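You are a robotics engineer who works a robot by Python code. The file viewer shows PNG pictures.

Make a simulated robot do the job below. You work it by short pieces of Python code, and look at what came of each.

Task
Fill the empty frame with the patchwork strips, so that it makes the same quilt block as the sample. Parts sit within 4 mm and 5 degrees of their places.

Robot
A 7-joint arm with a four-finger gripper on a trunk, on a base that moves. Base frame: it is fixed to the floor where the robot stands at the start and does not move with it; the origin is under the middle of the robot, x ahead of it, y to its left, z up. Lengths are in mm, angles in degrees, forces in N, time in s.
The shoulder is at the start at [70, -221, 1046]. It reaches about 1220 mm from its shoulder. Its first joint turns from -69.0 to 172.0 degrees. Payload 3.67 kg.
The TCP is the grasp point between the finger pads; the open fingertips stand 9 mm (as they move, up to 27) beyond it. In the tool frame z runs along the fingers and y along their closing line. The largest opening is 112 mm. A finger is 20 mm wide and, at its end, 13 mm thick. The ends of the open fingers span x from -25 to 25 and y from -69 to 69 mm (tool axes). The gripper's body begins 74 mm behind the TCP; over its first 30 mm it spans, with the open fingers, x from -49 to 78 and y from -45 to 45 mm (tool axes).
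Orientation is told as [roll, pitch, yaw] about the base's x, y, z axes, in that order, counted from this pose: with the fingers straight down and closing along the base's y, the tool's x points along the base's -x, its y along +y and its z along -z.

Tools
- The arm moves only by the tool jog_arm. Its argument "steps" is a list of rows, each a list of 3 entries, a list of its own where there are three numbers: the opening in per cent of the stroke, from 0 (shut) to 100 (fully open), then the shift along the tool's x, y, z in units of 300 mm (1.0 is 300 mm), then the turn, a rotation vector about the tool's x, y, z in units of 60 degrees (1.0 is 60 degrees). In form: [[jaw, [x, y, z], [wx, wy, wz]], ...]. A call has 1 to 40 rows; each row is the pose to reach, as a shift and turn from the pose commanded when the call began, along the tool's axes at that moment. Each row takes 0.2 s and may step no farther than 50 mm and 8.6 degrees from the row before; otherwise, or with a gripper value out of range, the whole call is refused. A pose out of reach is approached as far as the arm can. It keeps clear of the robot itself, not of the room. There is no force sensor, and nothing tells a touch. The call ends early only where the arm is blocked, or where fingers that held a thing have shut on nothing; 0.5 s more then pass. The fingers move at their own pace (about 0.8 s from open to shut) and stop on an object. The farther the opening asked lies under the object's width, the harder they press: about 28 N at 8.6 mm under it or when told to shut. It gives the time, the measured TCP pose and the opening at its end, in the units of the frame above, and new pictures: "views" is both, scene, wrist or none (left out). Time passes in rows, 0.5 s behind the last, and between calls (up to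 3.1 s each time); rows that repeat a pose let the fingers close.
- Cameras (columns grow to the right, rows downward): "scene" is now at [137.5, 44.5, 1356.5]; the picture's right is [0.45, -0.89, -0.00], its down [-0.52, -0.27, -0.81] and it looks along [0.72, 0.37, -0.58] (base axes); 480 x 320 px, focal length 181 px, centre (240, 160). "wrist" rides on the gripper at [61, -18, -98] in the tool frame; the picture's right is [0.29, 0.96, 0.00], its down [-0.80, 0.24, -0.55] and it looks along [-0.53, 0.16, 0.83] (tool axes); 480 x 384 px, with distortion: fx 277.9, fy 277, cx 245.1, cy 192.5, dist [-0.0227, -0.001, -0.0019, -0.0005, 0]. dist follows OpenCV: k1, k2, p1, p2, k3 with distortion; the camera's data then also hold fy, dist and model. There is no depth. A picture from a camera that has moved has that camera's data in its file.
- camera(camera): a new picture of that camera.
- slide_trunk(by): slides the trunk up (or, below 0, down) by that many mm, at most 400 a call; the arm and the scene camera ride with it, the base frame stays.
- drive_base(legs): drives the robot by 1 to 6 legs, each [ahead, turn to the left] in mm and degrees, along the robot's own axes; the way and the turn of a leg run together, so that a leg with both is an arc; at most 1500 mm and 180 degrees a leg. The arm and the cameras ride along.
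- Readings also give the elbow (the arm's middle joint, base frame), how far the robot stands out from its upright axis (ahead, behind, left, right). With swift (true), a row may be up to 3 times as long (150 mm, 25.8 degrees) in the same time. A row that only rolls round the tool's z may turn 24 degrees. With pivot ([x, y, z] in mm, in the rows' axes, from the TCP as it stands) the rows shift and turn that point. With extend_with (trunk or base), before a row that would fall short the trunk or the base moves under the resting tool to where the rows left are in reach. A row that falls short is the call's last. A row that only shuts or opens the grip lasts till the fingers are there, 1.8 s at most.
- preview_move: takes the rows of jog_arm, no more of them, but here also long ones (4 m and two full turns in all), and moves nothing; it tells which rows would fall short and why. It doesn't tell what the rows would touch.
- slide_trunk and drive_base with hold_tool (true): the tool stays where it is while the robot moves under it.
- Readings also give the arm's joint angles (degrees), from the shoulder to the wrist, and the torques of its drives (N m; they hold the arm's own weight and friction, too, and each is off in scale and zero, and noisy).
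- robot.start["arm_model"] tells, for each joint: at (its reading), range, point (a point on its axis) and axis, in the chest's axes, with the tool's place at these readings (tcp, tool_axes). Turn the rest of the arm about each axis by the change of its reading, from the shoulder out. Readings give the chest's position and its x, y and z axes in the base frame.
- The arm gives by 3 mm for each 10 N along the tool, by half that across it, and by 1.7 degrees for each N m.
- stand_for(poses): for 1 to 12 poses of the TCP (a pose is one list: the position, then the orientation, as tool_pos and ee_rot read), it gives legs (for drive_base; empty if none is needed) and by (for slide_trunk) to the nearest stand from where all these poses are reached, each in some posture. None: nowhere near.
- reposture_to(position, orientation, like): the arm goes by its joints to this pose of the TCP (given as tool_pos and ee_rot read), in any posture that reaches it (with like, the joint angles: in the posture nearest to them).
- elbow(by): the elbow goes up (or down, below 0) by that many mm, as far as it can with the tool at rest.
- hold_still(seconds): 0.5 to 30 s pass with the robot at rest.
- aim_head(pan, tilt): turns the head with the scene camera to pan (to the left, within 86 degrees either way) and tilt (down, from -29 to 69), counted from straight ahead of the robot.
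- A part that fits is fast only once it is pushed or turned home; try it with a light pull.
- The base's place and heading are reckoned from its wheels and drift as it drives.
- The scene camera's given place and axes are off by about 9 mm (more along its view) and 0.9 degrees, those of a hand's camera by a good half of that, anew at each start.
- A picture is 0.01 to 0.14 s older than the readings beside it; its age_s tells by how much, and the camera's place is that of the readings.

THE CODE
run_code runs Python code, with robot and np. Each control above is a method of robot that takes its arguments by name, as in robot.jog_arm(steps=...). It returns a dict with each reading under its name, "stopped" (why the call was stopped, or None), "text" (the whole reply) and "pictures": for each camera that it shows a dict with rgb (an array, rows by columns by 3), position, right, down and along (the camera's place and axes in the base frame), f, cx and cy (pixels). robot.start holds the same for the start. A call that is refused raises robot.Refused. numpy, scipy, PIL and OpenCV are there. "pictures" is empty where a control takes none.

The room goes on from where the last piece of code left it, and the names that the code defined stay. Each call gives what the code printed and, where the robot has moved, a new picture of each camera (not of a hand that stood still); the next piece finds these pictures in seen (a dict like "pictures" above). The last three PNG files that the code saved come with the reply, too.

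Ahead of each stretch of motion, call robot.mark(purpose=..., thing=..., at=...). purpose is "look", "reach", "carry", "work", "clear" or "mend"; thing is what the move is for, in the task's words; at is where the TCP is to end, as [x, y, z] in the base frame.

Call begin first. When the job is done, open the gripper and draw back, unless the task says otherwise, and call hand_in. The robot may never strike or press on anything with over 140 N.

Request:
begin()

```text
The code runs in /workdir/runs/start0.
time_s: 0.0
tool_pos: [499.9, 321.2, 1049.9]
ee_rot: [0.1, 0.0, -0.1]
opening: 112.0
joint angles: [120.3, -2.8, 87.5, 95.5, 119.8, 83.5, -83.9]
joint torques: [40.38, 11.57, 16.12, -5.95, -0.01, 0.1, -0.03]
elbow: [516.5, -158.6, 1304.4]
trunk travel left (down, up): [-494.0, 346.0]
robot x, y, heading: [0.2, -0.7, 0.1]
stands out: [605.0, 280.0, 399.0, 300.0]
chest position: [-0.2, 0.3, 1047.0]
chest axes: [[1.0, 0.0, -0.0002], [0.0, 1.0, 0.0001], [0.0002, -0.0001, 1.0]]
head pan, tilt: [27.0, 35.8]
at 0 s; pictures: scene, wrist
```

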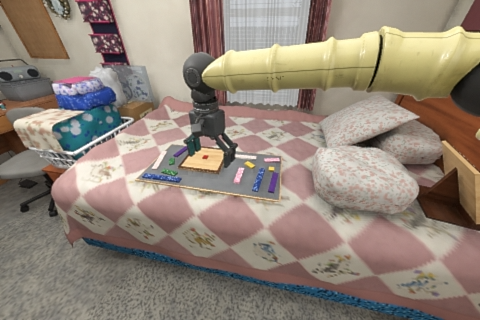

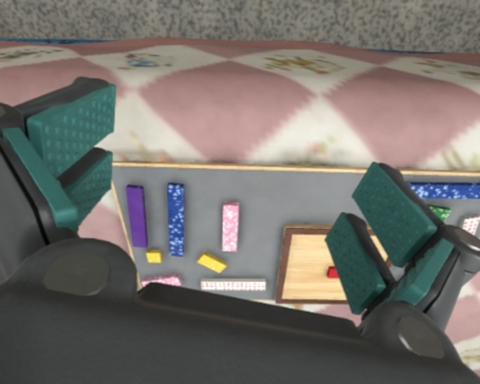

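```python
from PIL import Image
import cv2
print(robot.start.keys())
for k,p in robot.start['pictures'].items():
    print(k,{a:b for a,b in p.items() if a!='rgb'})
print(robot.start['arm_model'])
def save(img,name,box=None,s=3):
    if box: img=img[box[1]:box[3],box[0]:box[2]]
    Image.fromarray(cv2.resize(np.ascontiguousarray(img),None,fx=s,fy=s,interpolation=cv2.INTER_CUBIC)).save(name)
save(robot.start['pictures']['scene']['rgb'],'a.png',(120,110,300,215),7)
save(robot.start['pictures']['wrist']['rgb'],'b.png',None,3)
```

```text
dict_keys(['stopped', 'text', 'time_s', 'tool_pos', 'ee_rot', 'opening', 'joint angles', 'joint torques', 'elbow', 'trunk travel left (down, up)', 'robot x, y, heading', 'stands out', 'chest position', 'chest axes', 'head pan, tilt', 'pictures', 'arm_model'])
scene {'position': array([ 137.5,   44.5, 1356.5]), 'right': array([ 4.547e-01, -8.906e-01, -1.000e-04]), 'down': array([-0.5206, -0.2656, -0.8114]), 'along': array([ 0.7227,  0.369 , -0.5844]), 'f': 181.4, 'cx': 240.0, 'cy': 160.0, 'age_s': 0.044}
wrist {'position': array([ 438.6,  300.7, 1146.4]), 'right': array([-0.286 ,  0.9582,  0.001 ]), 'down': array([0.7969, 0.2373, 0.5555]), 'along': array([ 0.5321,  0.1597, -0.8316]), 'f': 277.9, 'cx': 245.1, 'cy': 192.5, 'fy': 277.0, 'dist': array([-0.0227, -0.001 , -0.0019, -0.0005,  0.    ]), 'model': 'radial', 'age_s': 0.041}
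{'at': [120.28, -2.82, 87.46, 95.53, 119.76, 83.5, -83.93], 'range': [[-66.0, 170.0], [-23.0, 147.0], [-147.0, 147.0], [2.0, 144.0], [-164.0, 164.0], [-115.0, 115.0], [-172.0, 172.0]], 'point': [[69.8, -136.1, 0.1], [69.8, -221.4, 0.1], [204.4, -213.7, 78.7], [517.6, -159.4, 259.7], [533.0, -2.2, 260.8], [499.4, 320.4, 224.4], [499.5, 320.5, 169.4]], 'axis': [[0.0, -1.0, 0.0001], [0.5043, 0.0, -0.8635], [0.8625, 0.0492, 0.5037], [-0.5057, 0.0443, 0.8616], [-0.103, 0.9884, -0.1113], [-0.9946, -0.1039, -0.0024], [0.0022, 0.0022, -1.0]], 'slides': [False, False, False, False, False, False, False], 'tcp': [499.9, 320.9, 2.9], 'tool_axes': [[-1.0, 0.0018, -0.0022], [0.0018, 1.0, 0.0022], [0.0022, 0.0022, -1.0]]}
at 0 s; pictures: a.png, b.png
```

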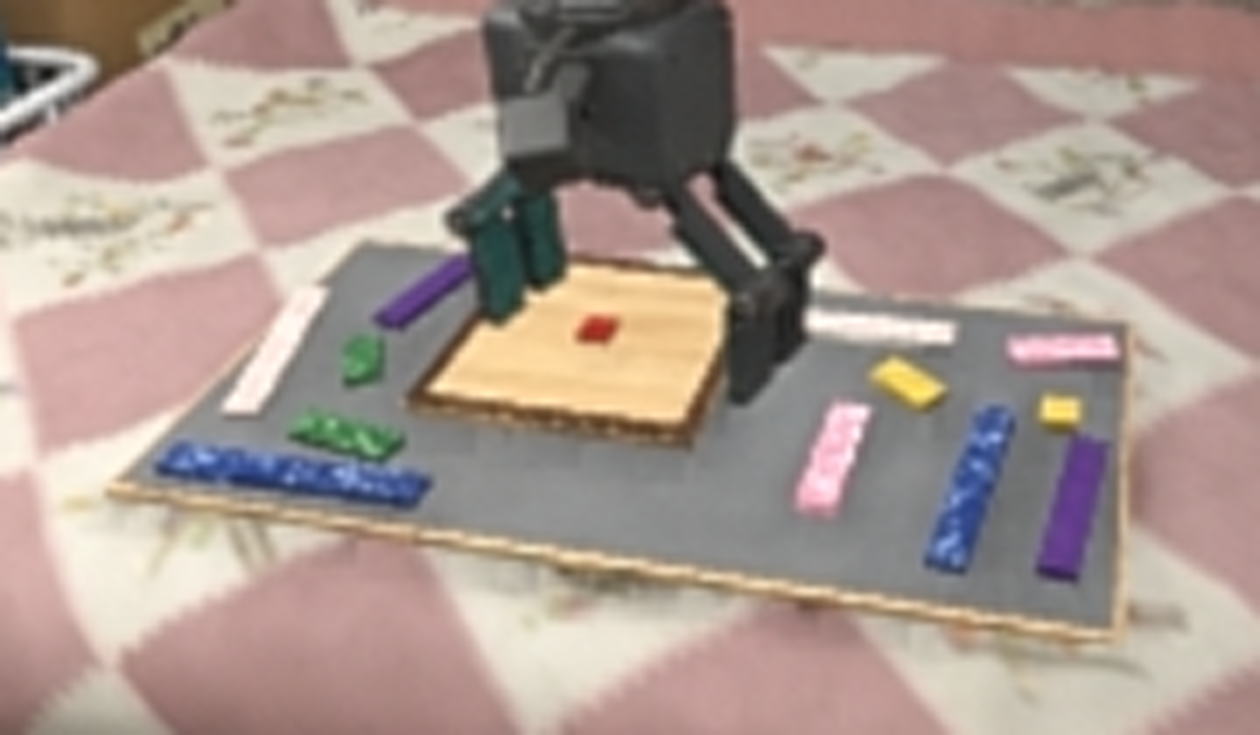

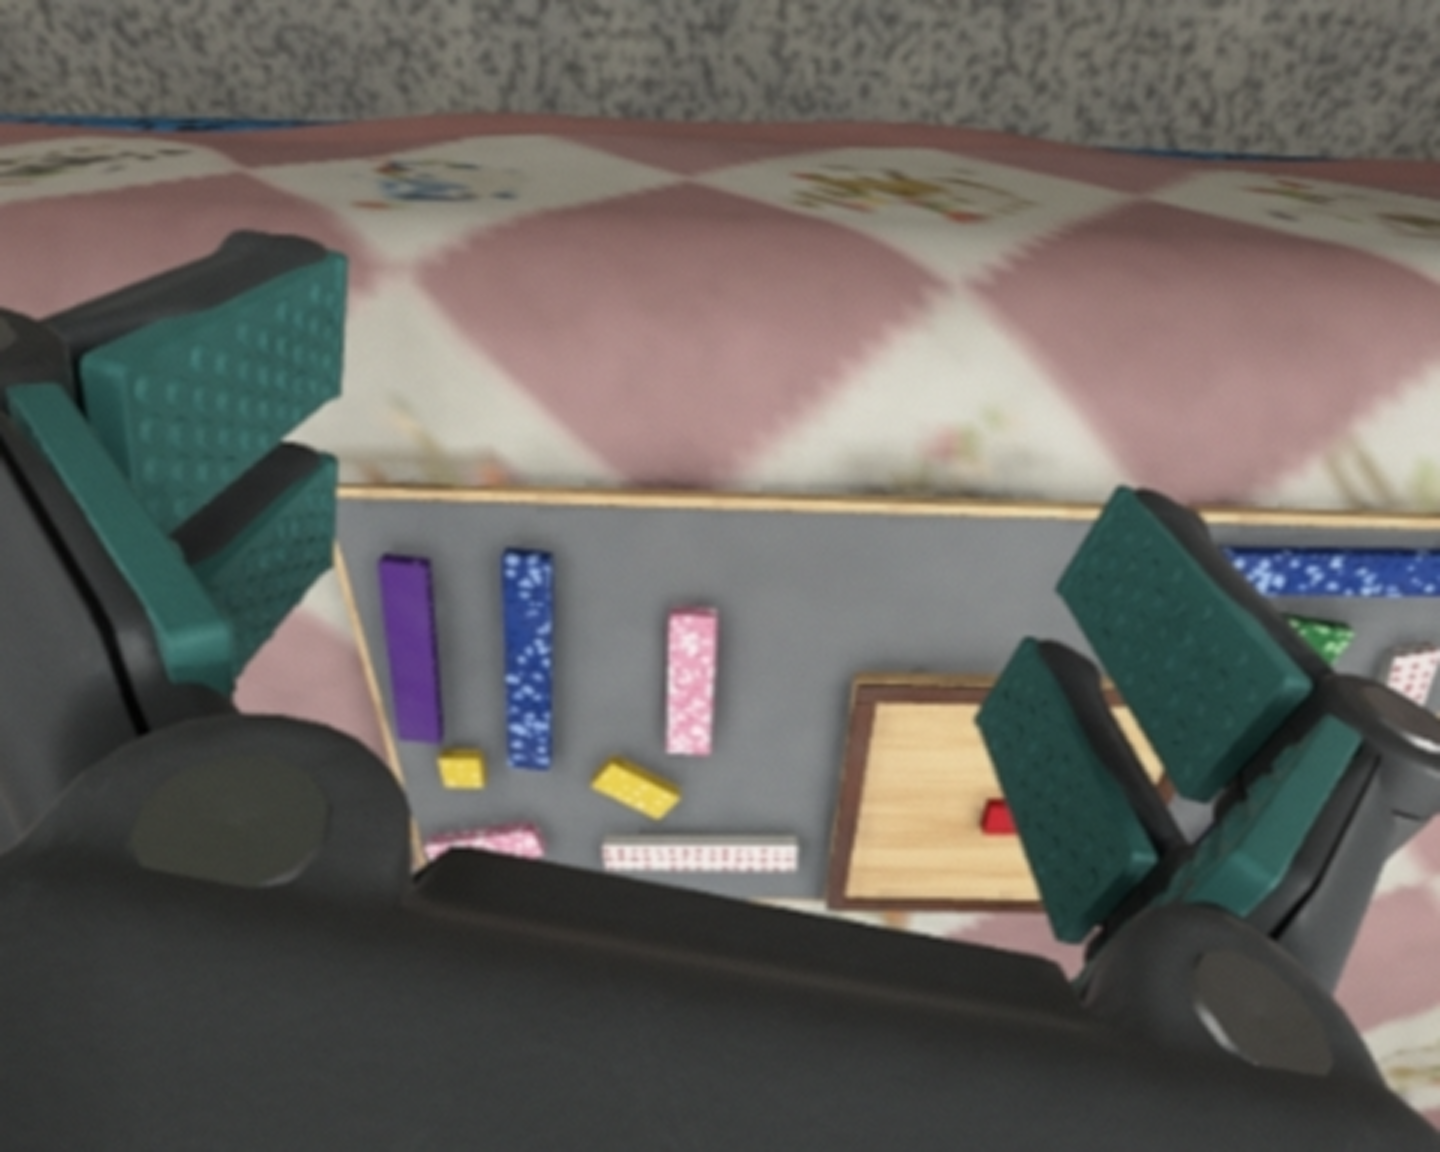

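```python
save(robot.start['pictures']['scene']['rgb'],'a.png',None,3)
save(robot.start['pictures']['scene']['rgb'],'b.png',(380,100,480,250),7)
```

```text
at 0 s; pictures: a.png, b.png
```

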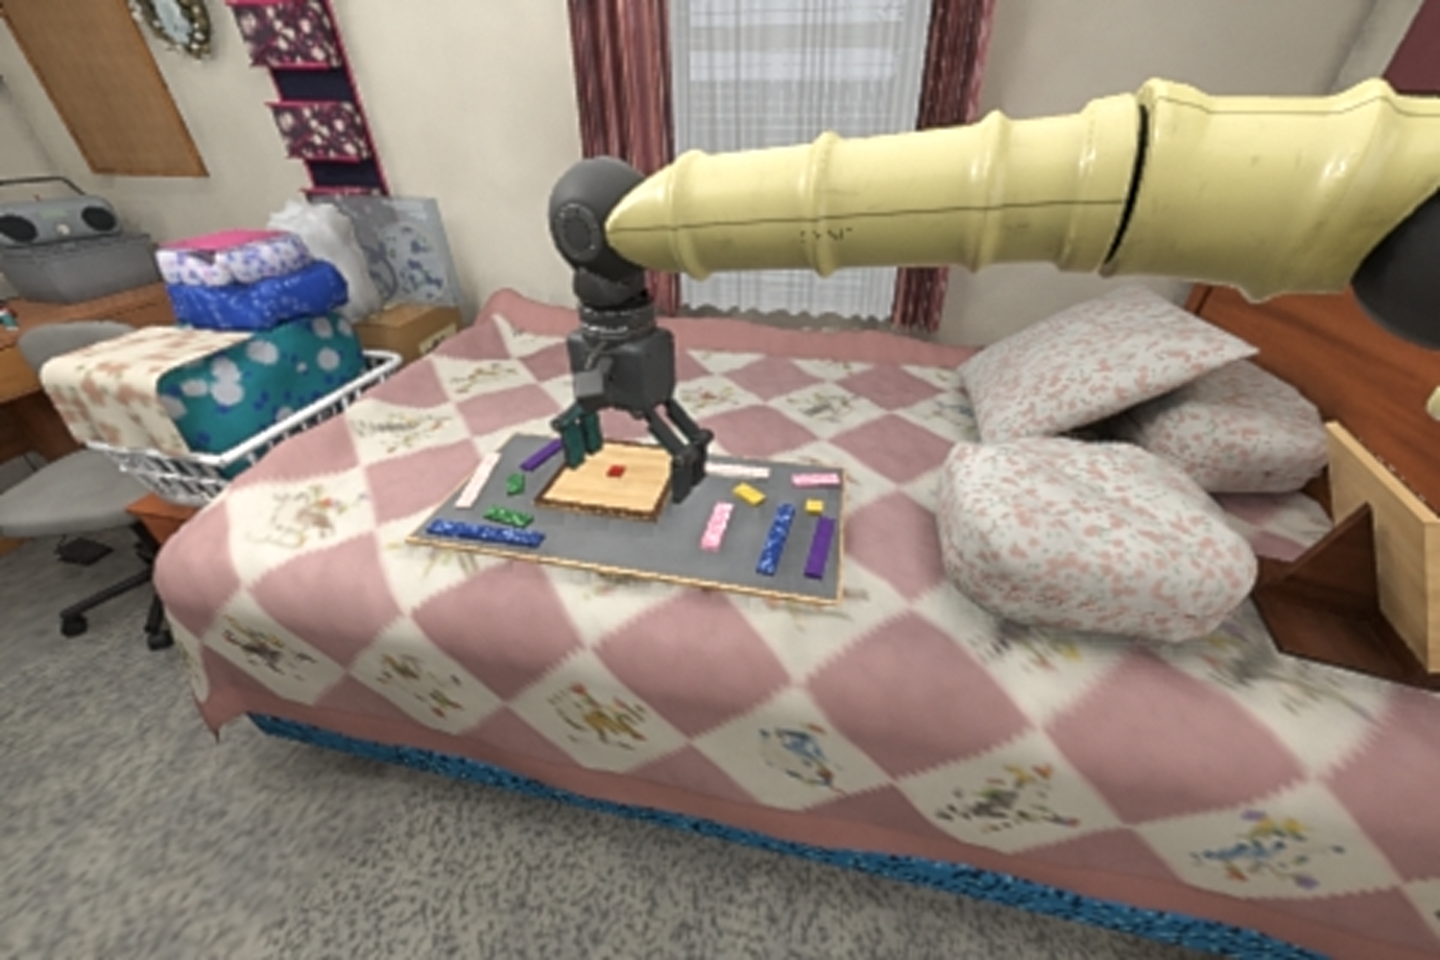

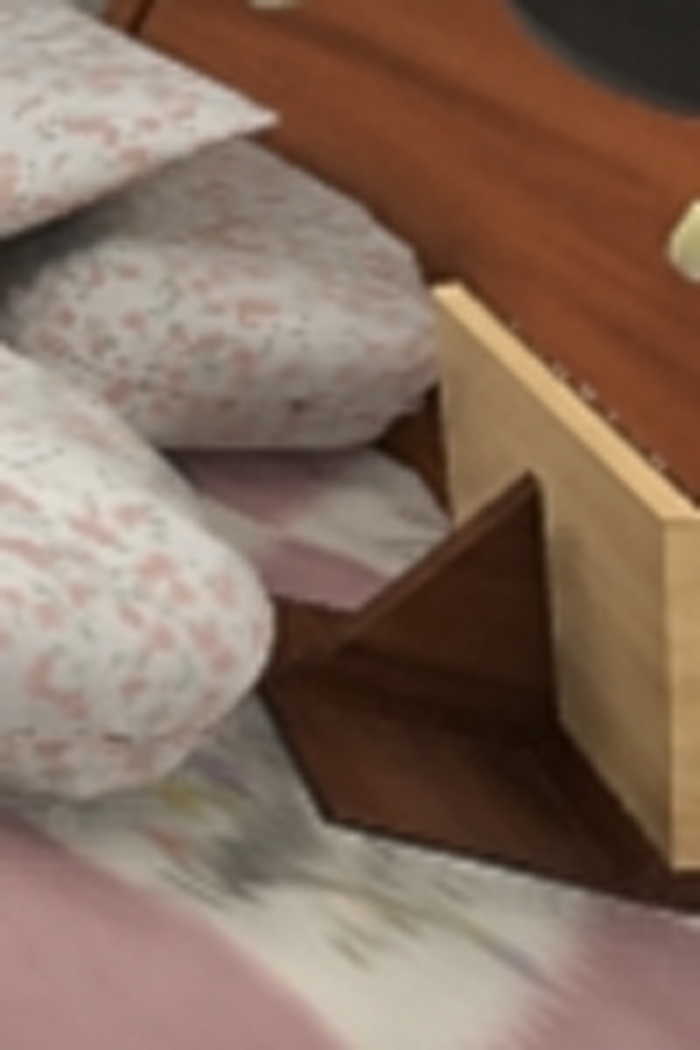

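```python
robot.mark(purpose="look",thing="sample",at=[500,321,1050])
r=robot.aim_head(pan=-30,tilt=36)
print(r['text'])
P1=r['pictures']['scene']
save(P1['rgb'],'a.png',None,3)
```

```text
time_s: 1.7
tool_pos: [499.9, 321.2, 1049.9]
ee_rot: [0.1, 0.0, -0.1]
opening: 112.0
joint angles: [120.3, -2.8, 87.5, 95.5, 119.8, 83.5, -83.9]
joint torques: [39.5, 11.68, 16.25, -5.82, 0.11, 0.08, -0.05]
elbow: [516.5, -158.6, 1304.4]
trunk travel left (down, up): [-494.0, 346.0]
robot x, y, heading: [0.2, -0.7, 0.1]
stands out: [605.0, 280.0, 399.0, 300.0]
chest position: [-0.2, 0.3, 1047.0]
chest axes: [[1.0, 0.0, -0.0002], [0.0, 1.0, 0.0001], [0.0002, -0.0001, 1.0]]
head pan, tilt: [-30.0, 36.0]
at 2 s; pictures: scene, wrist, a.png
```

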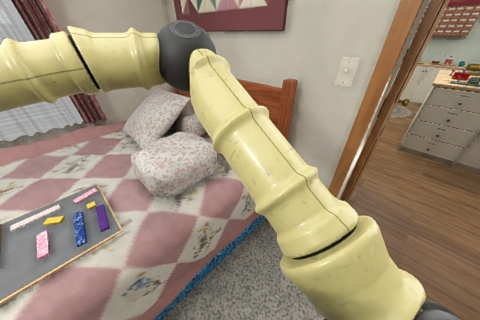

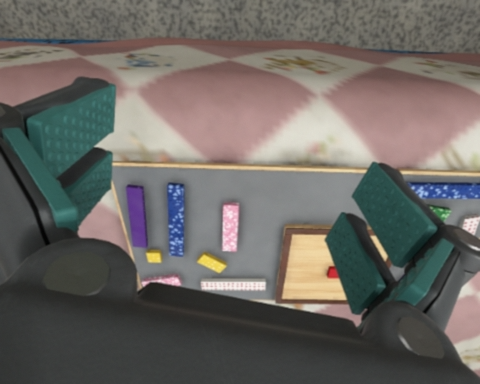

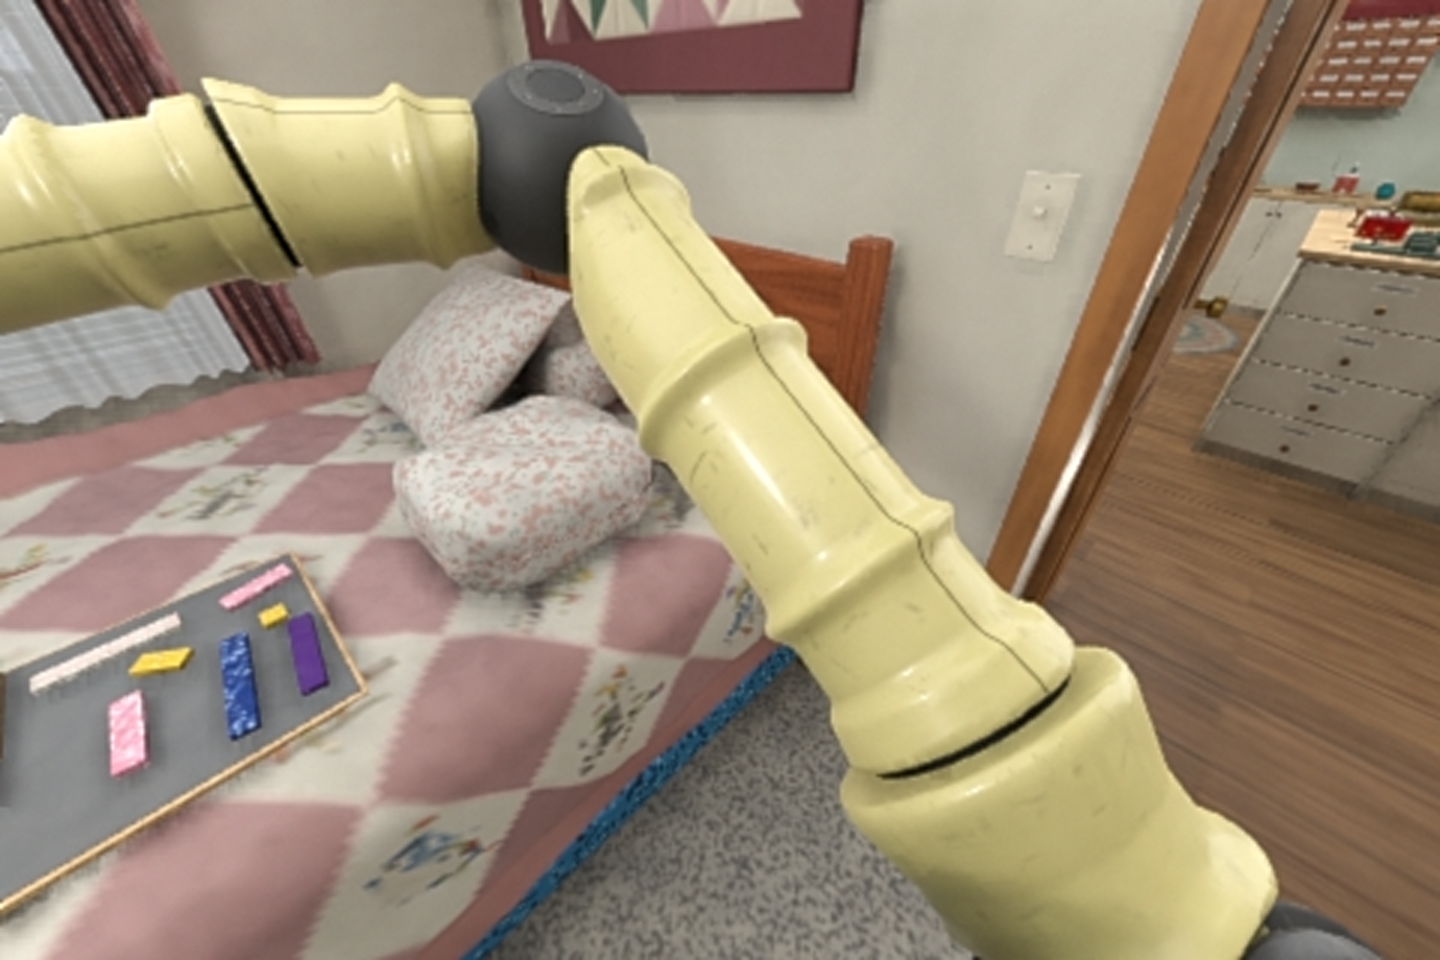

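```python
from scipy.spatial.transform import Rotation as Rot
np.set_printoptions(precision=2,suppress=True,linewidth=160)
S0=robot.start['pictures']['scene'];W0=robot.start['pictures']['wrist']
def ray(p,uv):
    uv=np.array(uv,float).reshape(-1,2)
    K=np.array([[p['f'],0,p['cx']],[0,p.get('fy',p['f']),p['cy']],[0,0,1]])
    n=cv2.undistortPoints(uv.reshape(-1,1,2),K,np.array(p.get('dist',np.zeros(5)),float)).reshape(-1,2)
    d=n[:,:1]*p['right']+n[:,1:]*p['down']+p['along']
    return d/np.linalg.norm(d,axis=1,keepdims=True)
def onz(p,uv,z):
    d=ray(p,uv); t=(z-p['position'][2])/d[:,2]
    return p['position']+d*t[:,None]
def proj(p,X):
    X=np.array(X,float).reshape(-1,3)-p['position']
    c=np.stack([X@p['right'],X@p['down'],X@p['along']],1)
    K=np.array([[p['f'],0,p['cx']],[0,p.get('fy',p['f']),p['cy']],[0,0,1]])
    return cv2.projectPoints(c,np.zeros(3),np.zeros(3),K,np.array(p.get('dist',np.zeros(5)),float))[0].reshape(-1,2)
def tri(obs):
    A=np.zeros((3,3));b=np.zeros(3)
    for p,uv in obs:
        d=ray(p,uv)[0];M=np.eye(3)-np.outer(d,d);A+=M;b+=M@p['position']
    X=np.linalg.solve(A,b)
    return X,[np.round(proj(p,X)[0]-uv,1) for p,uv in obs]
s7=lambda x,y:(120+x/7,110+y/7)
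w3=lambda x,y:(x/3,y/3)
print(P1['position'])
print('yellow sq',tri([(S0,s7(1060,408)),(W0,w3(462,771)),(P1,w3(273,613))]))
print('yellow 2',tri([(S0,s7(908,381)),(W0,w3(636,789)),(P1,w3(161,660))]))
print('pink',tri([(S0,s7(833,455)),(W0,w3(691,683)),(P1,w3(127,731))]))
print('purple',tri([(S0,s7(1073,505)),(W0,w3(410,651)),(P1,w3(308,651))]))
print('frame c',tri([(S0,s7(694,435)),(W0,w3(855,685))]))
```

```text
[ 134.9  -49.1 1356.2]
yellow sq (array([900.67, 243.68, 747.11]), [array([-0.1, -0.1]), array([ 0. , -0.2]), array([ 0.1, -0. ])])
yellow 2 (array([875.04, 361.04, 752.07]), [array([-0. , -0.4]), array([ 0.3, -1.2]), array([ 0.3, -0.2])])
pink (array([770.57, 373.02, 752.06]), [array([ 0.1, -0.7]), array([ 0.8, -1.6]), array([ 0.6, -0.2])])
purple (array([806.47, 200.65, 742.02]), [array([-0. , -0.2]), array([ 0.3, -0.6]), array([ 0.1, -0.1])])
frame c (array([744.02, 473.17, 751.15]), [array([ 0.6, -0.4]), array([ 1.6, -1.3])])
at 2 s; pictures: none, as the robot has not moved
```

```python
e7=lambda x,y:(380+x/7,100+y/7)
print('easel base',onz(S0,[e7(325,822),e7(700,912),e7(262,690),e7(275,600),e7(355,610)],735))
print('panel bottom',onz(S0,[e7(675,868),e7(560,720)],745))
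for z in (930,950,980,1000): print('top',onz(S0,[e7(665,520),e7(435,287)],z))
print('board',onz(S0,[s7(105,487),s7(1125,635),s7(1130,322),s7(362,242)],742))
print('bed foot line',onz(S0,[w3(255,725),w3(800,875),w3(1180,960)],200),onz(S0,[w3(255,725),w3(800,875),w3(1180,960)],0))
print('bed foot line',onz(P1,[w3(480,960),w3(795,660)],200),onz(P1,[w3(480,960),w3(795,660)],0))
print('door',onz(P1,[w3(990,590),w3(1040,605)],0))
print('head board',ray(P1,[w3(870,240),w3(850,420)]))
print(tri([(S0,w3(1255,352)),(P1,w3(572,295))]))
print(tri([(S0,w3(1205,287)),(P1,w3(528,270))]))
print(tri([(S0,w3(950,450)),(P1,w3(400,462))]))
```

```text
easel base [[ 894.77 -421.14  735.  ]
 [ 913.63 -586.19  735.  ]
 [1005.06 -414.08  735.  ]
 [1113.31 -443.15  735.  ]
 [1126.08 -489.98  735.  ]]
panel bottom [[ 932.18 -577.3   745.  ]
 [1044.37 -565.14  745.  ]]
top [[ 973.33 -485.42  930.  ]
 [1233.73 -464.05  930.  ]]
top [[ 934.14 -460.57  950.  ]
 [1182.32 -440.2   950.  ]]
top [[ 875.34 -423.3   980.  ]
 [1105.21 -404.43  980.  ]]
top [[ 836.15 -398.45 1000.  ]
 [1053.81 -380.58 1000.  ]]
board [[ 506.39  827.25  742.  ]
 [ 705.    132.28  742.  ]
 [1046.48  230.48  742.  ]
 [ 847.94  911.18  742.  ]]
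bed foot line [[ 259.04 1275.05  200.  ]
 [ 543.26   89.14  200.  ]
 [ 713.78 -505.28  200.  ]] [[ 280.06 1487.86    0.  ]
 [ 613.43   96.87    0.  ]
 [ 813.44 -600.35    0.  ]]
bed foot line [[ 554.99  160.65  200.  ]
 [ 761.64 -626.62  200.  ]] [[ 627.66  196.93    0.  ]
 [ 870.05 -726.52    0.  ]]
door [[  766.29 -1448.94     0.  ]
 [  642.86 -1533.87     0.  ]]
head board [[ 0.7  -0.69 -0.2 ]
 [ 0.62 -0.62 -0.48]]
(array([1352.5 , -373.58,  982.99]), [array([-0.3,  0.6]), array([-0.1, -0.5])])
(array([1447.3 , -297.56, 1040.24]), [array([0.8, 4. ]), array([-2.4, -2.9])])
(array([1192.01,   51.21,  761.92]), [array([ 0.6, -1.1]), array([0.2, 1.3])])
at 2 s; pictures: none, as the robot has not moved
```

```python
from scipy.spatial.transform import Slerp
R0=np.diag([-1.,1,-1])
def RR(e): return Rot.from_euler('xyz',e,degrees=True).as_matrix()@R0
def EE(R): return Rot.from_matrix(R@R0).as_euler('xyz',degrees=True)
last=r
def cur(): return np.array(last['tool_pos'],float),RR(last['ee_rot'])
def torows(poses,base=None):
    p0,Q0=base if base is not None else cur()
    rows=[];prev=np.zeros(3)
    for p,Q,j in poses:
        rv=Rot.from_matrix(Q0.T@Q).as_rotvec(degrees=True)
        n=np.linalg.norm(rv)
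        if n>90:
            alt=rv*(n-360)/n
            if np.linalg.norm(alt-prev)<np.linalg.norm(rv-prev): rv=alt
        prev=rv
        rows.append([float(np.clip(j/112*100,0,100)),(Q0.T@(np.array(p)-p0)/300).tolist(),(rv/60).tolist()])
    return rows
def line(p0,Q0,p1,Q1,j,ds=45,da=8,ease=True):
    p0=np.array(p0,float);p1=np.array(p1,float)
    a=np.degrees(Rot.from_matrix(Q0.T@Q1).magnitude());d=np.linalg.norm(p1-p0)
    m=max(d/ds,a/da,1e-6)
    if ease and m>2:
        n=int(np.ceil(m-1));w=np.array([.5]+[1]*n+[.5])
    else: w=np.ones(int(np.ceil(m)))
    ts=np.clip(np.cumsum(w)/w.sum(),0,1)
    sl=Slerp([0,1],Rot.from_matrix([Q0,Q1]))
    return [(p0+(p1-p0)*t,sl(t).as_matrix(),j) for t in ts]
CAMP=np.array([61,-18,-98.])
d=ray(P1,[w3(1052,173),w3(1028,258),w3(870,240),w3(720,240),w3(850,265),w3(850,92),w3(620,92)])
U=np.array([0.961,0.275,0]);V=np.array([-0.275,0.961,0])
for v in(-900,-1000,-1100):
    t=(v-P1['position']@V)/(d@V);X=P1['position']+d*t[:,None];print(v,np.c_[X,X@U])
p,Q=cur()
path=line(p,Q,[680,-500,1150],RR([0,-35,-8]),112)
pv=robot.preview_move(steps=torows(path));print(pv)
```

```text
-900 [[ 582.4  -769.86 1270.38  347.98]
 [ 579.29 -770.76 1173.28  344.74]
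 [ 804.   -706.45 1160.26  578.37]
 [1117.19 -616.83 1111.44  904.  ]
 [ 832.42 -698.32 1117.48  607.92]
 [ 868.89 -687.88 1348.12  645.83]
 [1382.44 -540.92 1344.98 1179.77]]
-1000 [[ 637.26 -858.22 1259.86  376.4 ]
 [ 633.76 -859.22 1150.85  372.76]
 [ 886.02 -787.04 1136.24  635.03]
 [1237.61 -686.43 1081.43 1000.58]
 [ 917.93 -777.91 1088.21  668.21]
 [ 958.87 -766.19 1347.13  710.77]
 [1535.38 -601.22 1343.6  1310.17]]
-1100 [[ 692.12 -946.58 1249.34  404.82]
 [ 688.24 -947.69 1128.43  400.78]
 [ 968.05 -867.62 1112.22  691.7 ]
 [1358.04 -756.03 1051.42 1097.17]
 [1003.44 -857.5  1058.95  728.5 ]
 [1048.85 -844.5  1346.14  775.7 ]
 [1688.32 -661.51 1342.23 1440.56]]
{'stopped': None, 'text': 'every row is in reach', 'every row is in reach': '', 'pictures': {}}
at 2 s; pictures: scene, wrist
```

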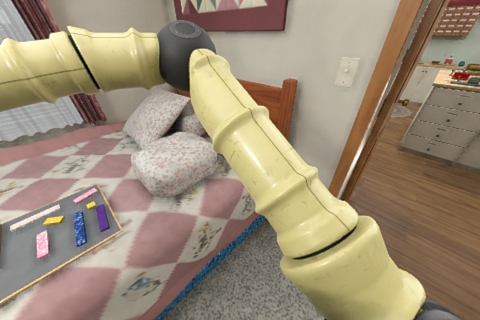

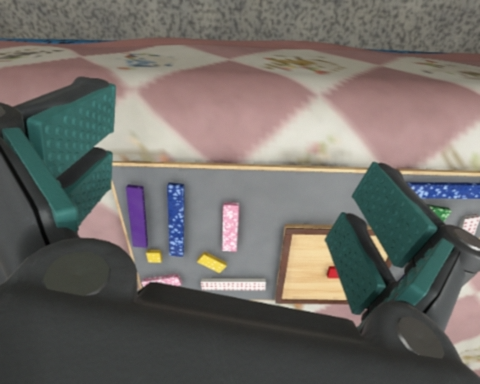

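```python
robot.mark(purpose="look",thing="sample",at=[680,-500,1150])
last=robot.jog_arm(steps=torows(path),views='both');print(last['text'])
P2=last['pictures']['scene'];W2=last['pictures']['wrist']
save(P2['rgb'],'a.png',None,3);save(W2['rgb'],'b.png',None,3)
```

```text
time_s: 6.8
tool_pos: [681.8, -500.3, 1148.2]
ee_rot: [0.3, -35.1, -8.3]
opening: 112.0
joint angles: [130.4, 77.8, 78.6, 112.4, 85.0, 86.6, -138.4]
joint torques: [23.43, -22.48, 16.43, -0.95, -0.49, -0.56, -0.13]
elbow: [185.0, -721.9, 1136.4]
joints allow a turn about the tool's z of: [310.0, -30.0]
trunk travel left (down, up): [-494.0, 346.0]
robot x, y, heading: [0.2, -0.7, 0.1]
stands out: [715.0, 280.0, 300.0, 807.0]
chest position: [0.8, -1.1, 1045.9]
chest axes: [[1.0, -0.0001, -0.0003], [0.0001, 1.0, 0.0007], [0.0003, -0.0007, 1.0]]
head pan, tilt: [-30.0, 36.0]
at 7 s; pictures: scene, wrist, a.png, b.png
```

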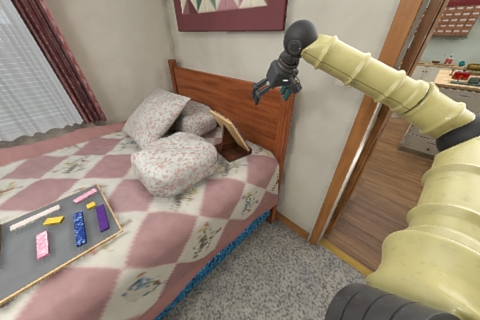

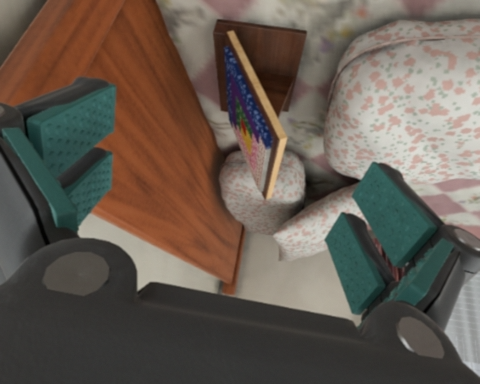

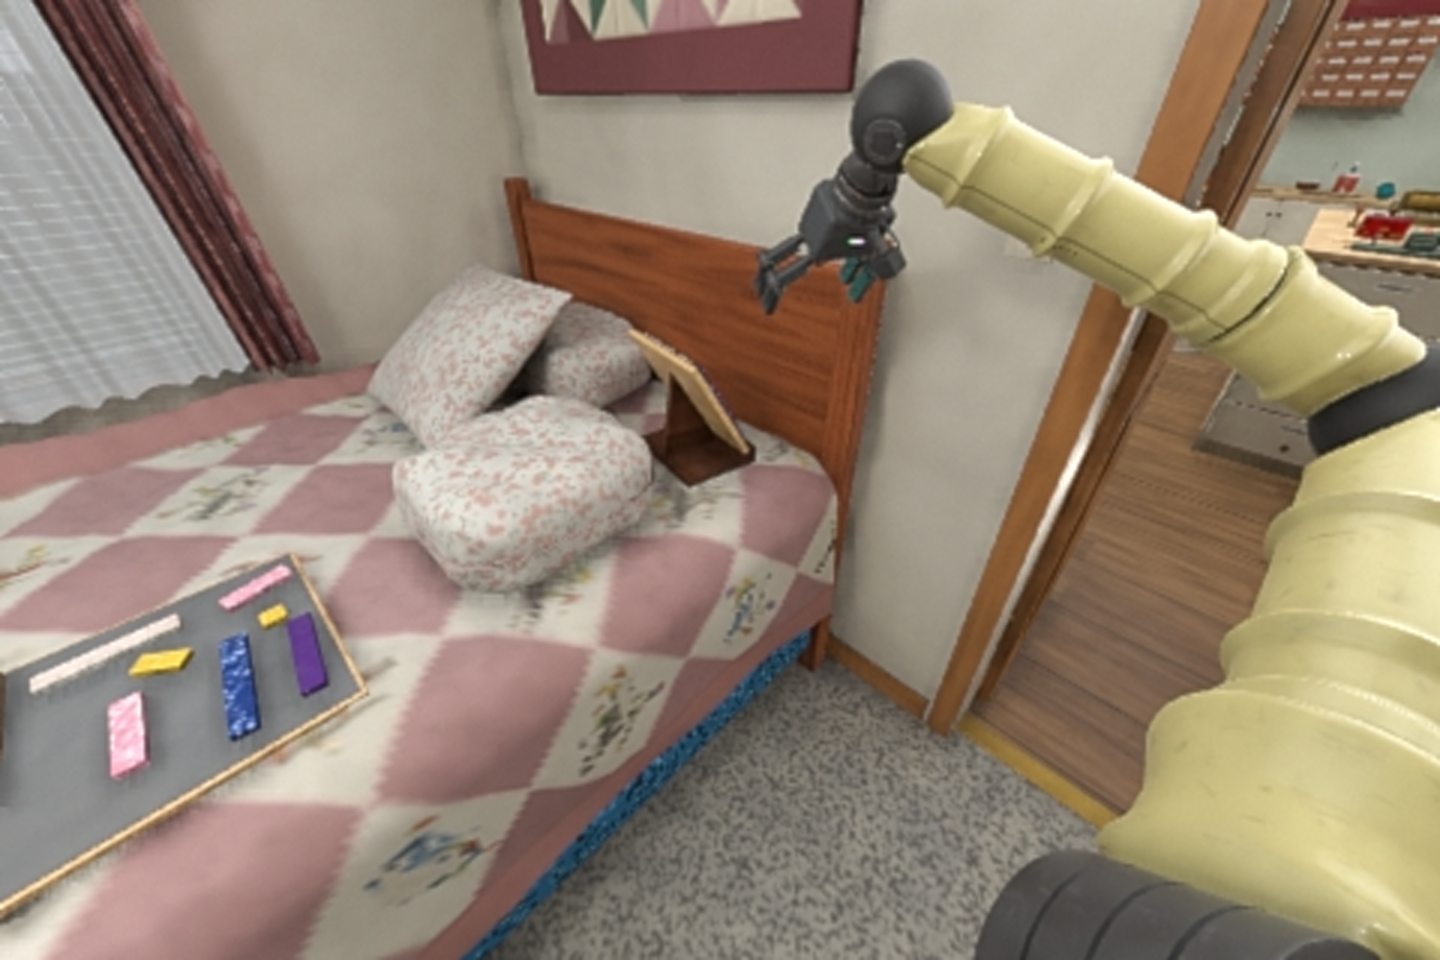

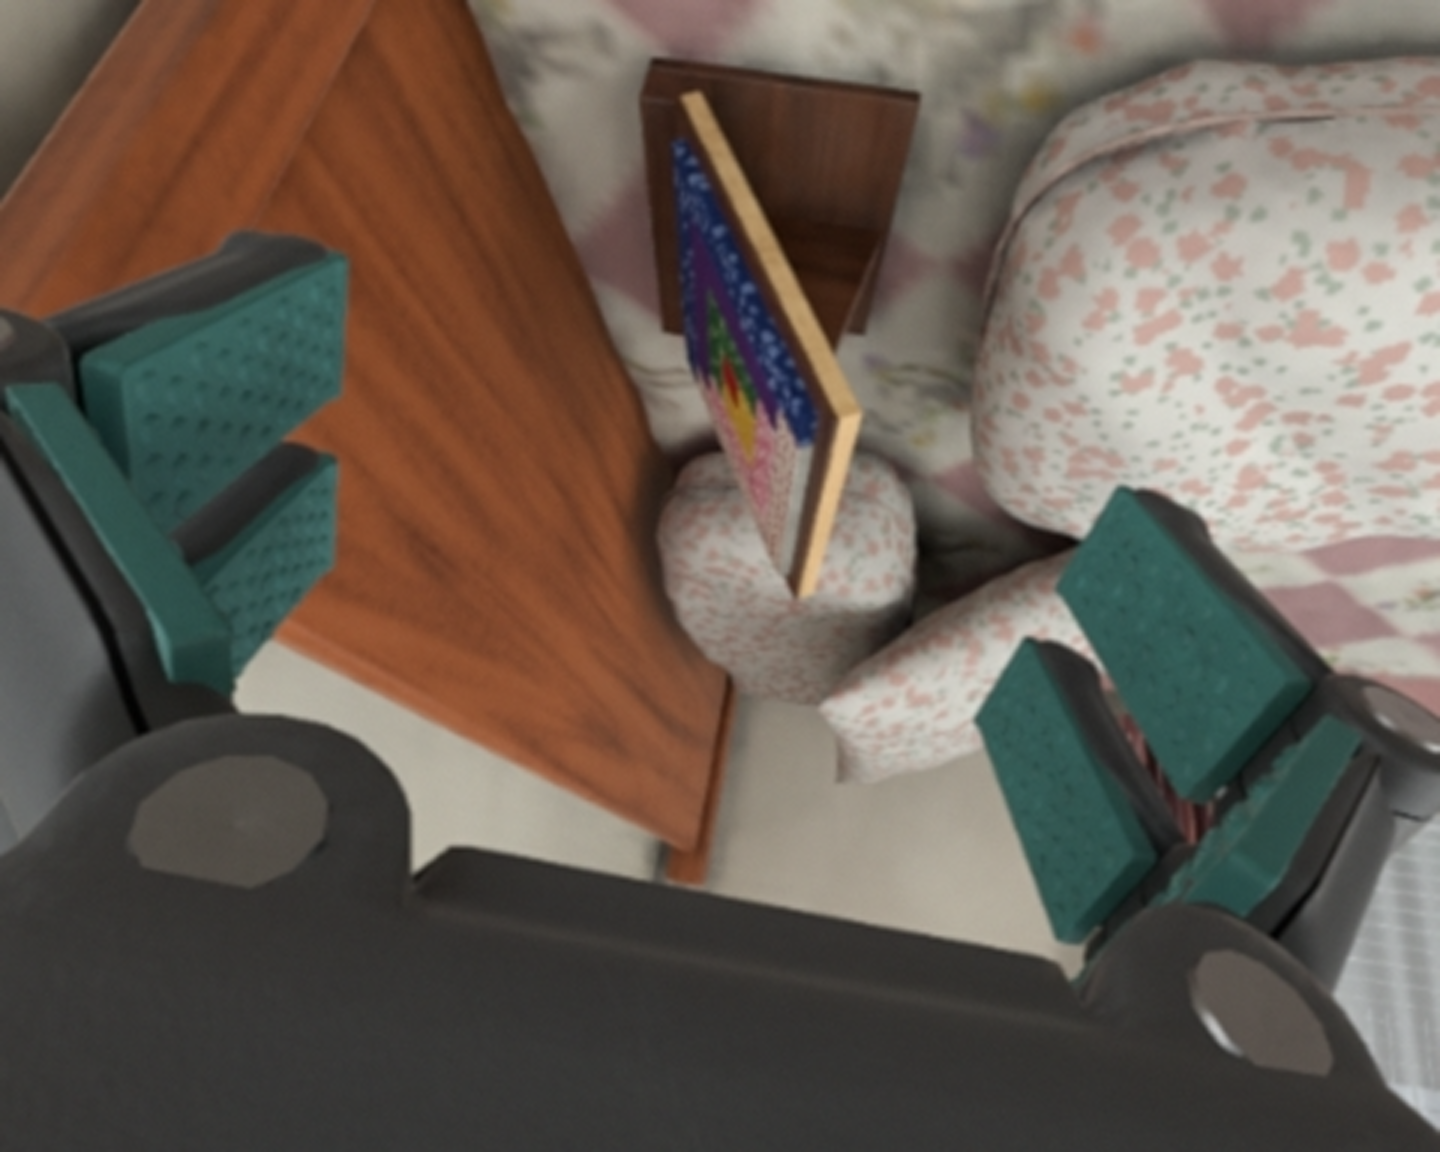

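```python
A,e=tri([(S0,e7(665,520)),(W2,w3(861,412))]);print('top near back',A,e)
B,e=tri([(S0,e7(435,287)),(W2,w3(812,596)),(P2,w3(628,333))]);print('top far back',B,e)
C,e=tri([(S0,e7(675,868)),(W2,w3(700,92))]);print('bot near back',C,e)
print(np.linalg.norm(A-B),np.linalg.norm(A-C))
n=np.cross(B-A,A-C);n/=np.linalg.norm(n);print(n)
X=onz(P2,[w3(815,672),w3(830,660),w3(925,720)],0);print(X,X@V,X@U)
X,e=tri([(P2,w3(505,180)),(W2,w3(704,884))]);print(X,e,X@V,X@U)
ex=(B-A)/np.linalg.norm(B-A);ey=np.cross(n,ex);Cs=(B+C)/2+n*20
def rect(p,C,ex,ey,hw,hh,s=4,img=None):
    a,b=np.meshgrid(np.arange(-hw,hw,1/s),np.arange(-hh,hh,1/s))
    X=C+a.reshape(-1,1)*ex-b.reshape(-1,1)*ey
    uv=fproj(p,X).astype(np.float32).reshape(a.shape+(2,))
    return cv2.remap(p['rgb'] if img is None else img,uv[...,0],uv[...,1],cv2.INTER_CUBIC)
def fproj(p,X):
    X=np.array(X,float).reshape(-1,3)-p['position']
    z=X@p['along'];x=X@p['right']/z;y=X@p['down']/z
    k1,k2,p1,p2,k3=p.get('dist',np.zeros(5));r2=x*x+y*y;k=1+k1*r2+k2*r2*r2
    xd=x*k+2*p1*x*y+p2*(r2+2*x*x);yd=y*k+p1*(r2+2*y*y)+2*p2*x*y
    return np.c_[xd*p['f']+p['cx'],yd*p.get('fy',p['f'])+p['cy']]
Image.fromarray(rect(W2,Cs,ex,ey,150,150,3)).save('a.png')
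save(W2['rgb'],'b.png',(210,25,300,205),7)
```

```text
top near back [ 915.53 -449.51  957.98] [array([-0.1,  0.4]), array([-0.1,  1. ])]
top far back [1160.12 -427.74  954.82] [array([-1.2,  0.6]), array([ 0.5, -1.6]), array([ 0.2, -1.4])]
bot near back [ 919.62 -566.54  755.69] [array([-0.2, -0.3]), array([-0.2, -0.6])]
245.58645717550752 233.7325824806476
[ 0.08 -0.86  0.5 ]
[[ 808.91 -752.32    0.  ]
 [ 818.86 -815.11    0.  ]
 [ 548.19 -913.2     0.  ]] [ -945.43 -1008.5  -1028.34] [570.48 562.77 275.68]
[2040.04 -418.08 1139.96] [array([ 0.2, -1.6]), array([ 1.2, -2.3])] -962.7867557230916 1845.5012195669783
at 7 s; pictures: a.png, b.png
```

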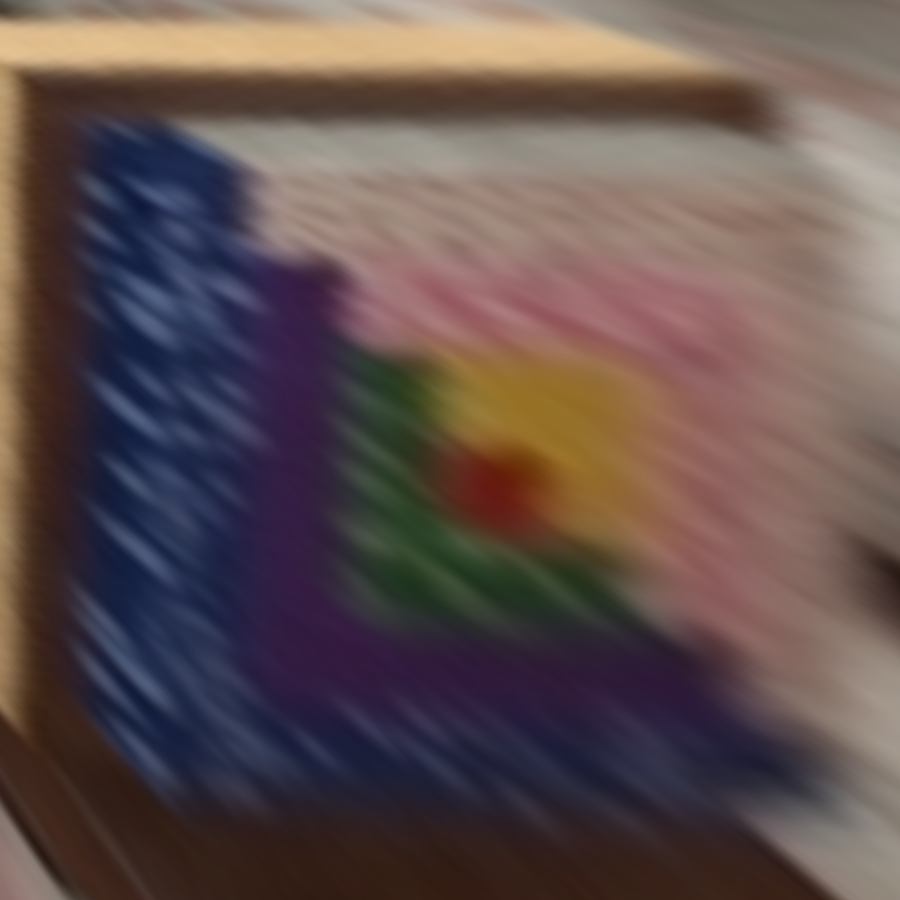

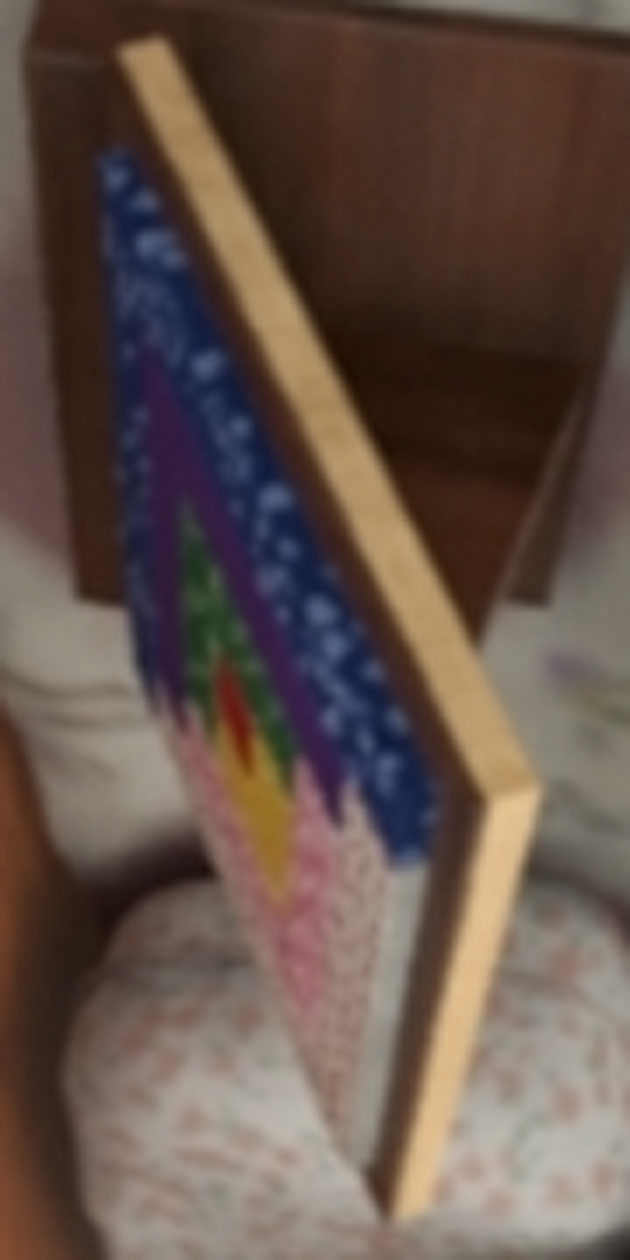

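```python
p,Q=cur()
def toolray(uv): return Q.T@ray(W2,uv)[0]
dt=toolray((232,145))
cam=np.array([880,-600,1130.]);dw=(Cs-cam)/np.linalg.norm(Cs-cam);print(np.degrees(np.arcsin(-dw@n)),np.linalg.norm(Cs-cam))
Qa=RR([0,-15,-15]);Q1=Rot.align_vectors([dw],[Qa@dt])[0].as_matrix()@Qa
p1=cam-Q1@CAMP;print(p1,EE(Q1))
for nm,t in dict(f1=[-25,-85,0],f2=[-25,85,0],f3=[25,-85,0],f4=[25,85,0],cam=[80,-30,-98],wr=[0,0,-221]).items():
    X=p1+Q1@np.array(t);print(nm,X,'v',round(X@V),'off panel',round((X-Cs)@n))
def camat(p_,Q_):
    c=dict(W2);M=Q_@RR([0.3,-35.1,-8.3]).T
    c['position']=p_+M@(W2['position']-np.array([681.8,-500.3,1148.2]))
    for k in('right','down','along'):c[k]=M@W2[k]
    return c
print(fproj(camat(p1,Q1),[Cs+a*105*ex+b*105*ey for a in(-1,1) for b in(-1,1)]))
path=line(p,Q,p1,Q1,112);print(robot.preview_move(steps=torows(path))['text'])
```

```text
36.81912623537776 321.7322003351528
[ 952.24 -562.9  1046.02] [15.41 -5.05 -5.11]
f1 [ 971.73 -646.91 1025.72] v -889 off panel 189
f2 [ 982.36 -483.31 1070.71] v -735 off panel 71
f3 [ 922.13 -642.48 1021.33] v -871 off panel 179
f4 [ 932.75 -478.88 1066.31] v -717 off panel 61
cam [ 860.4  -609.86 1125.15] v -823 off panel 197
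wr [ 928.35 -619.7  1258.25] v -851 off panel 278
[[182.24  17.6 ]
 [348.28  92.57]
 [182.8  170.23]
 [281.11 260.26]]
would fall short: row 8 (row 8: joint 7 at its end (1 is at the shoulder); short by 16.0 mm and 2.0 degrees; another posture of the arm reaches the last pose; with extend_with the robot looks for a place from which the rows are in reach)
at 7 s; pictures: scene, wrist
```

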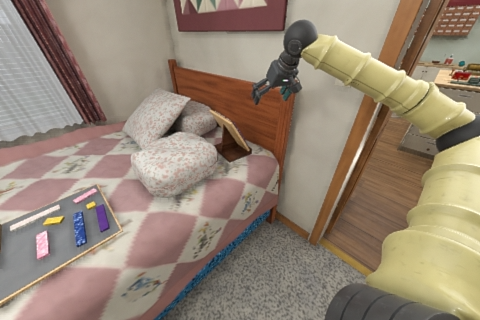

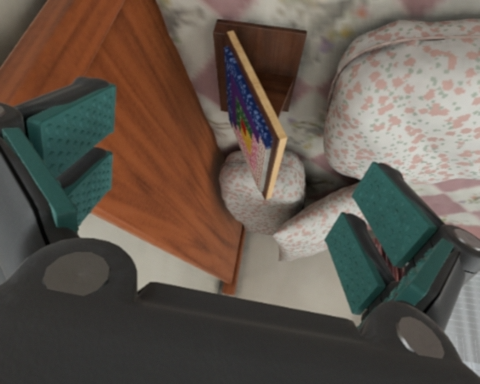

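```python
d=ray(P2,[w3(532,201),w3(750,243)]);nn=np.cross(d[0],d[1])
d=ray(W2,[w3(285,628),w3(690,848)]);t=((P2['position']-W2['position'])@nn)/(d@nn);X=W2['position']+d*t[:,None];print(X,X@V)
cam=np.array([890,-590,1165.]);dw=(Cs-cam)/np.linalg.norm(Cs-cam);print(np.degrees(np.arcsin(-dw@n)),np.linalg.norm(Cs-cam))
Qa=RR([0,-15,-42]);Q1=Rot.align_vectors([dw],[Qa@dt])[0].as_matrix()@Qa
p1=cam-Q1@CAMP;print(p1,EE(Q1))
for nm,t in dict(f1=[-25,-85,0],f2=[-25,85,0],f3=[25,-85,0],f4=[25,85,0],cam=[80,-30,-98],wr=[0,0,-221]).items():
    X=p1+Q1@np.array(t);print(nm,X,'v',round(X@V),'off panel',round((X-Cs)@n))
print(fproj(camat(p1,Q1),[Cs+a*105*ex+b*105*ey for a in(-1,1) for b in(-1,1)]))
path=line(p,Q,p1,Q1,112);print(robot.preview_move(steps=torows(path))['text'])
```

```text
[[ 104.11 -275.04 1300.7 ]
 [ 734.54 -500.75 1182.94]] [-292.94 -683.22]
36.03604978882795 344.27456298598315
[ 957.88 -565.71 1073.07] [ 21.02   7.12 -26.41]
f1 [ 941.41 -646.12 1039.72] v -880 off panel 193
f2 [1018.78 -507.37 1100.22] v -768 off panel 110
f3 [ 896.98 -624.05 1045.92] v -846 off panel 173
f4 [ 974.34 -485.29 1106.42] v -734 off panel 90
cam [ 867.65 -591.41 1163.09] v -807 off panel 201
wr [ 945.53 -648.08 1277.77] v -883 off panel 314
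[[146.07  62.4 ]
 [298.49  47.79]
 [205.   190.83]
 [321.77 228.59]]
every row is in reach
at 7 s; pictures: scene, wrist
```

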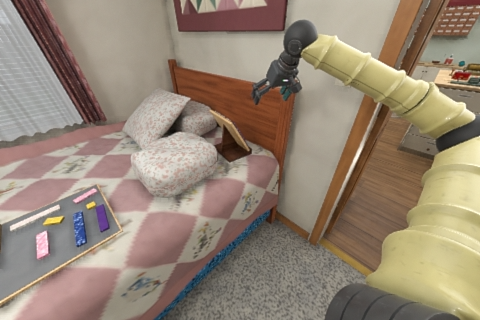

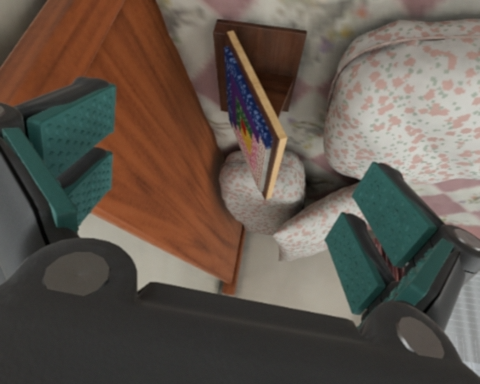

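```python
robot.mark(purpose="look",thing="sample",at=p1.round().tolist())
last=robot.jog_arm(steps=torows(path),views='both');print(last['text'])
def avg(cam,n=6):
    ps=[robot.camera(camera=cam)['pictures'][cam] for i in range(n)]
    p=dict(ps[-1]);p['f32']=np.mean([q['rgb'].astype(np.float32) for q in ps],0);p['rgb']=p['f32'].round().astype(np.uint8)
    p['tp']=np.array(last['tool_pos']);p['er']=np.array(last['ee_rot']);p['op']=last['opening']
    return p
W3=avg('wrist');P3=last['pictures']['scene']
save(W3['rgb'],'b.png',(120,20,360,260),5)
Image.fromarray(rect(W3,Cs,ex,ey,150,150,3.5)).save('a.png')
```

```text
time_s: 9.1
tool_pos: [955.3, -565.0, 1074.8]
ee_rot: [21.0, 7.2, -26.3]
opening: 112.0
joint angles: [107.0, 33.7, 77.6, 18.1, 119.7, 104.7, -163.4]
joint torques: [53.93, -9.01, 6.71, 0.58, 0.69, 0.17, -0.15]
elbow: [504.9, -477.6, 1171.8]
joints allow a turn about the tool's z of: [340.0, -10.0]
trunk travel left (down, up): [-494.0, 346.0]
robot x, y, heading: [0.1, -0.7, 0.1]
stands out: [1009.0, 280.0, 300.0, 711.0]
chest position: [0.6, -0.1, 1046.3]
chest axes: [[1.0, -0.0004, -0.0002], [0.0004, 1.0, 0.0006], [0.0002, -0.0006, 1.0]]
head pan, tilt: [-30.0, 36.0]
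at 9 s; pictures: scene, wrist, b.png, a.png
```

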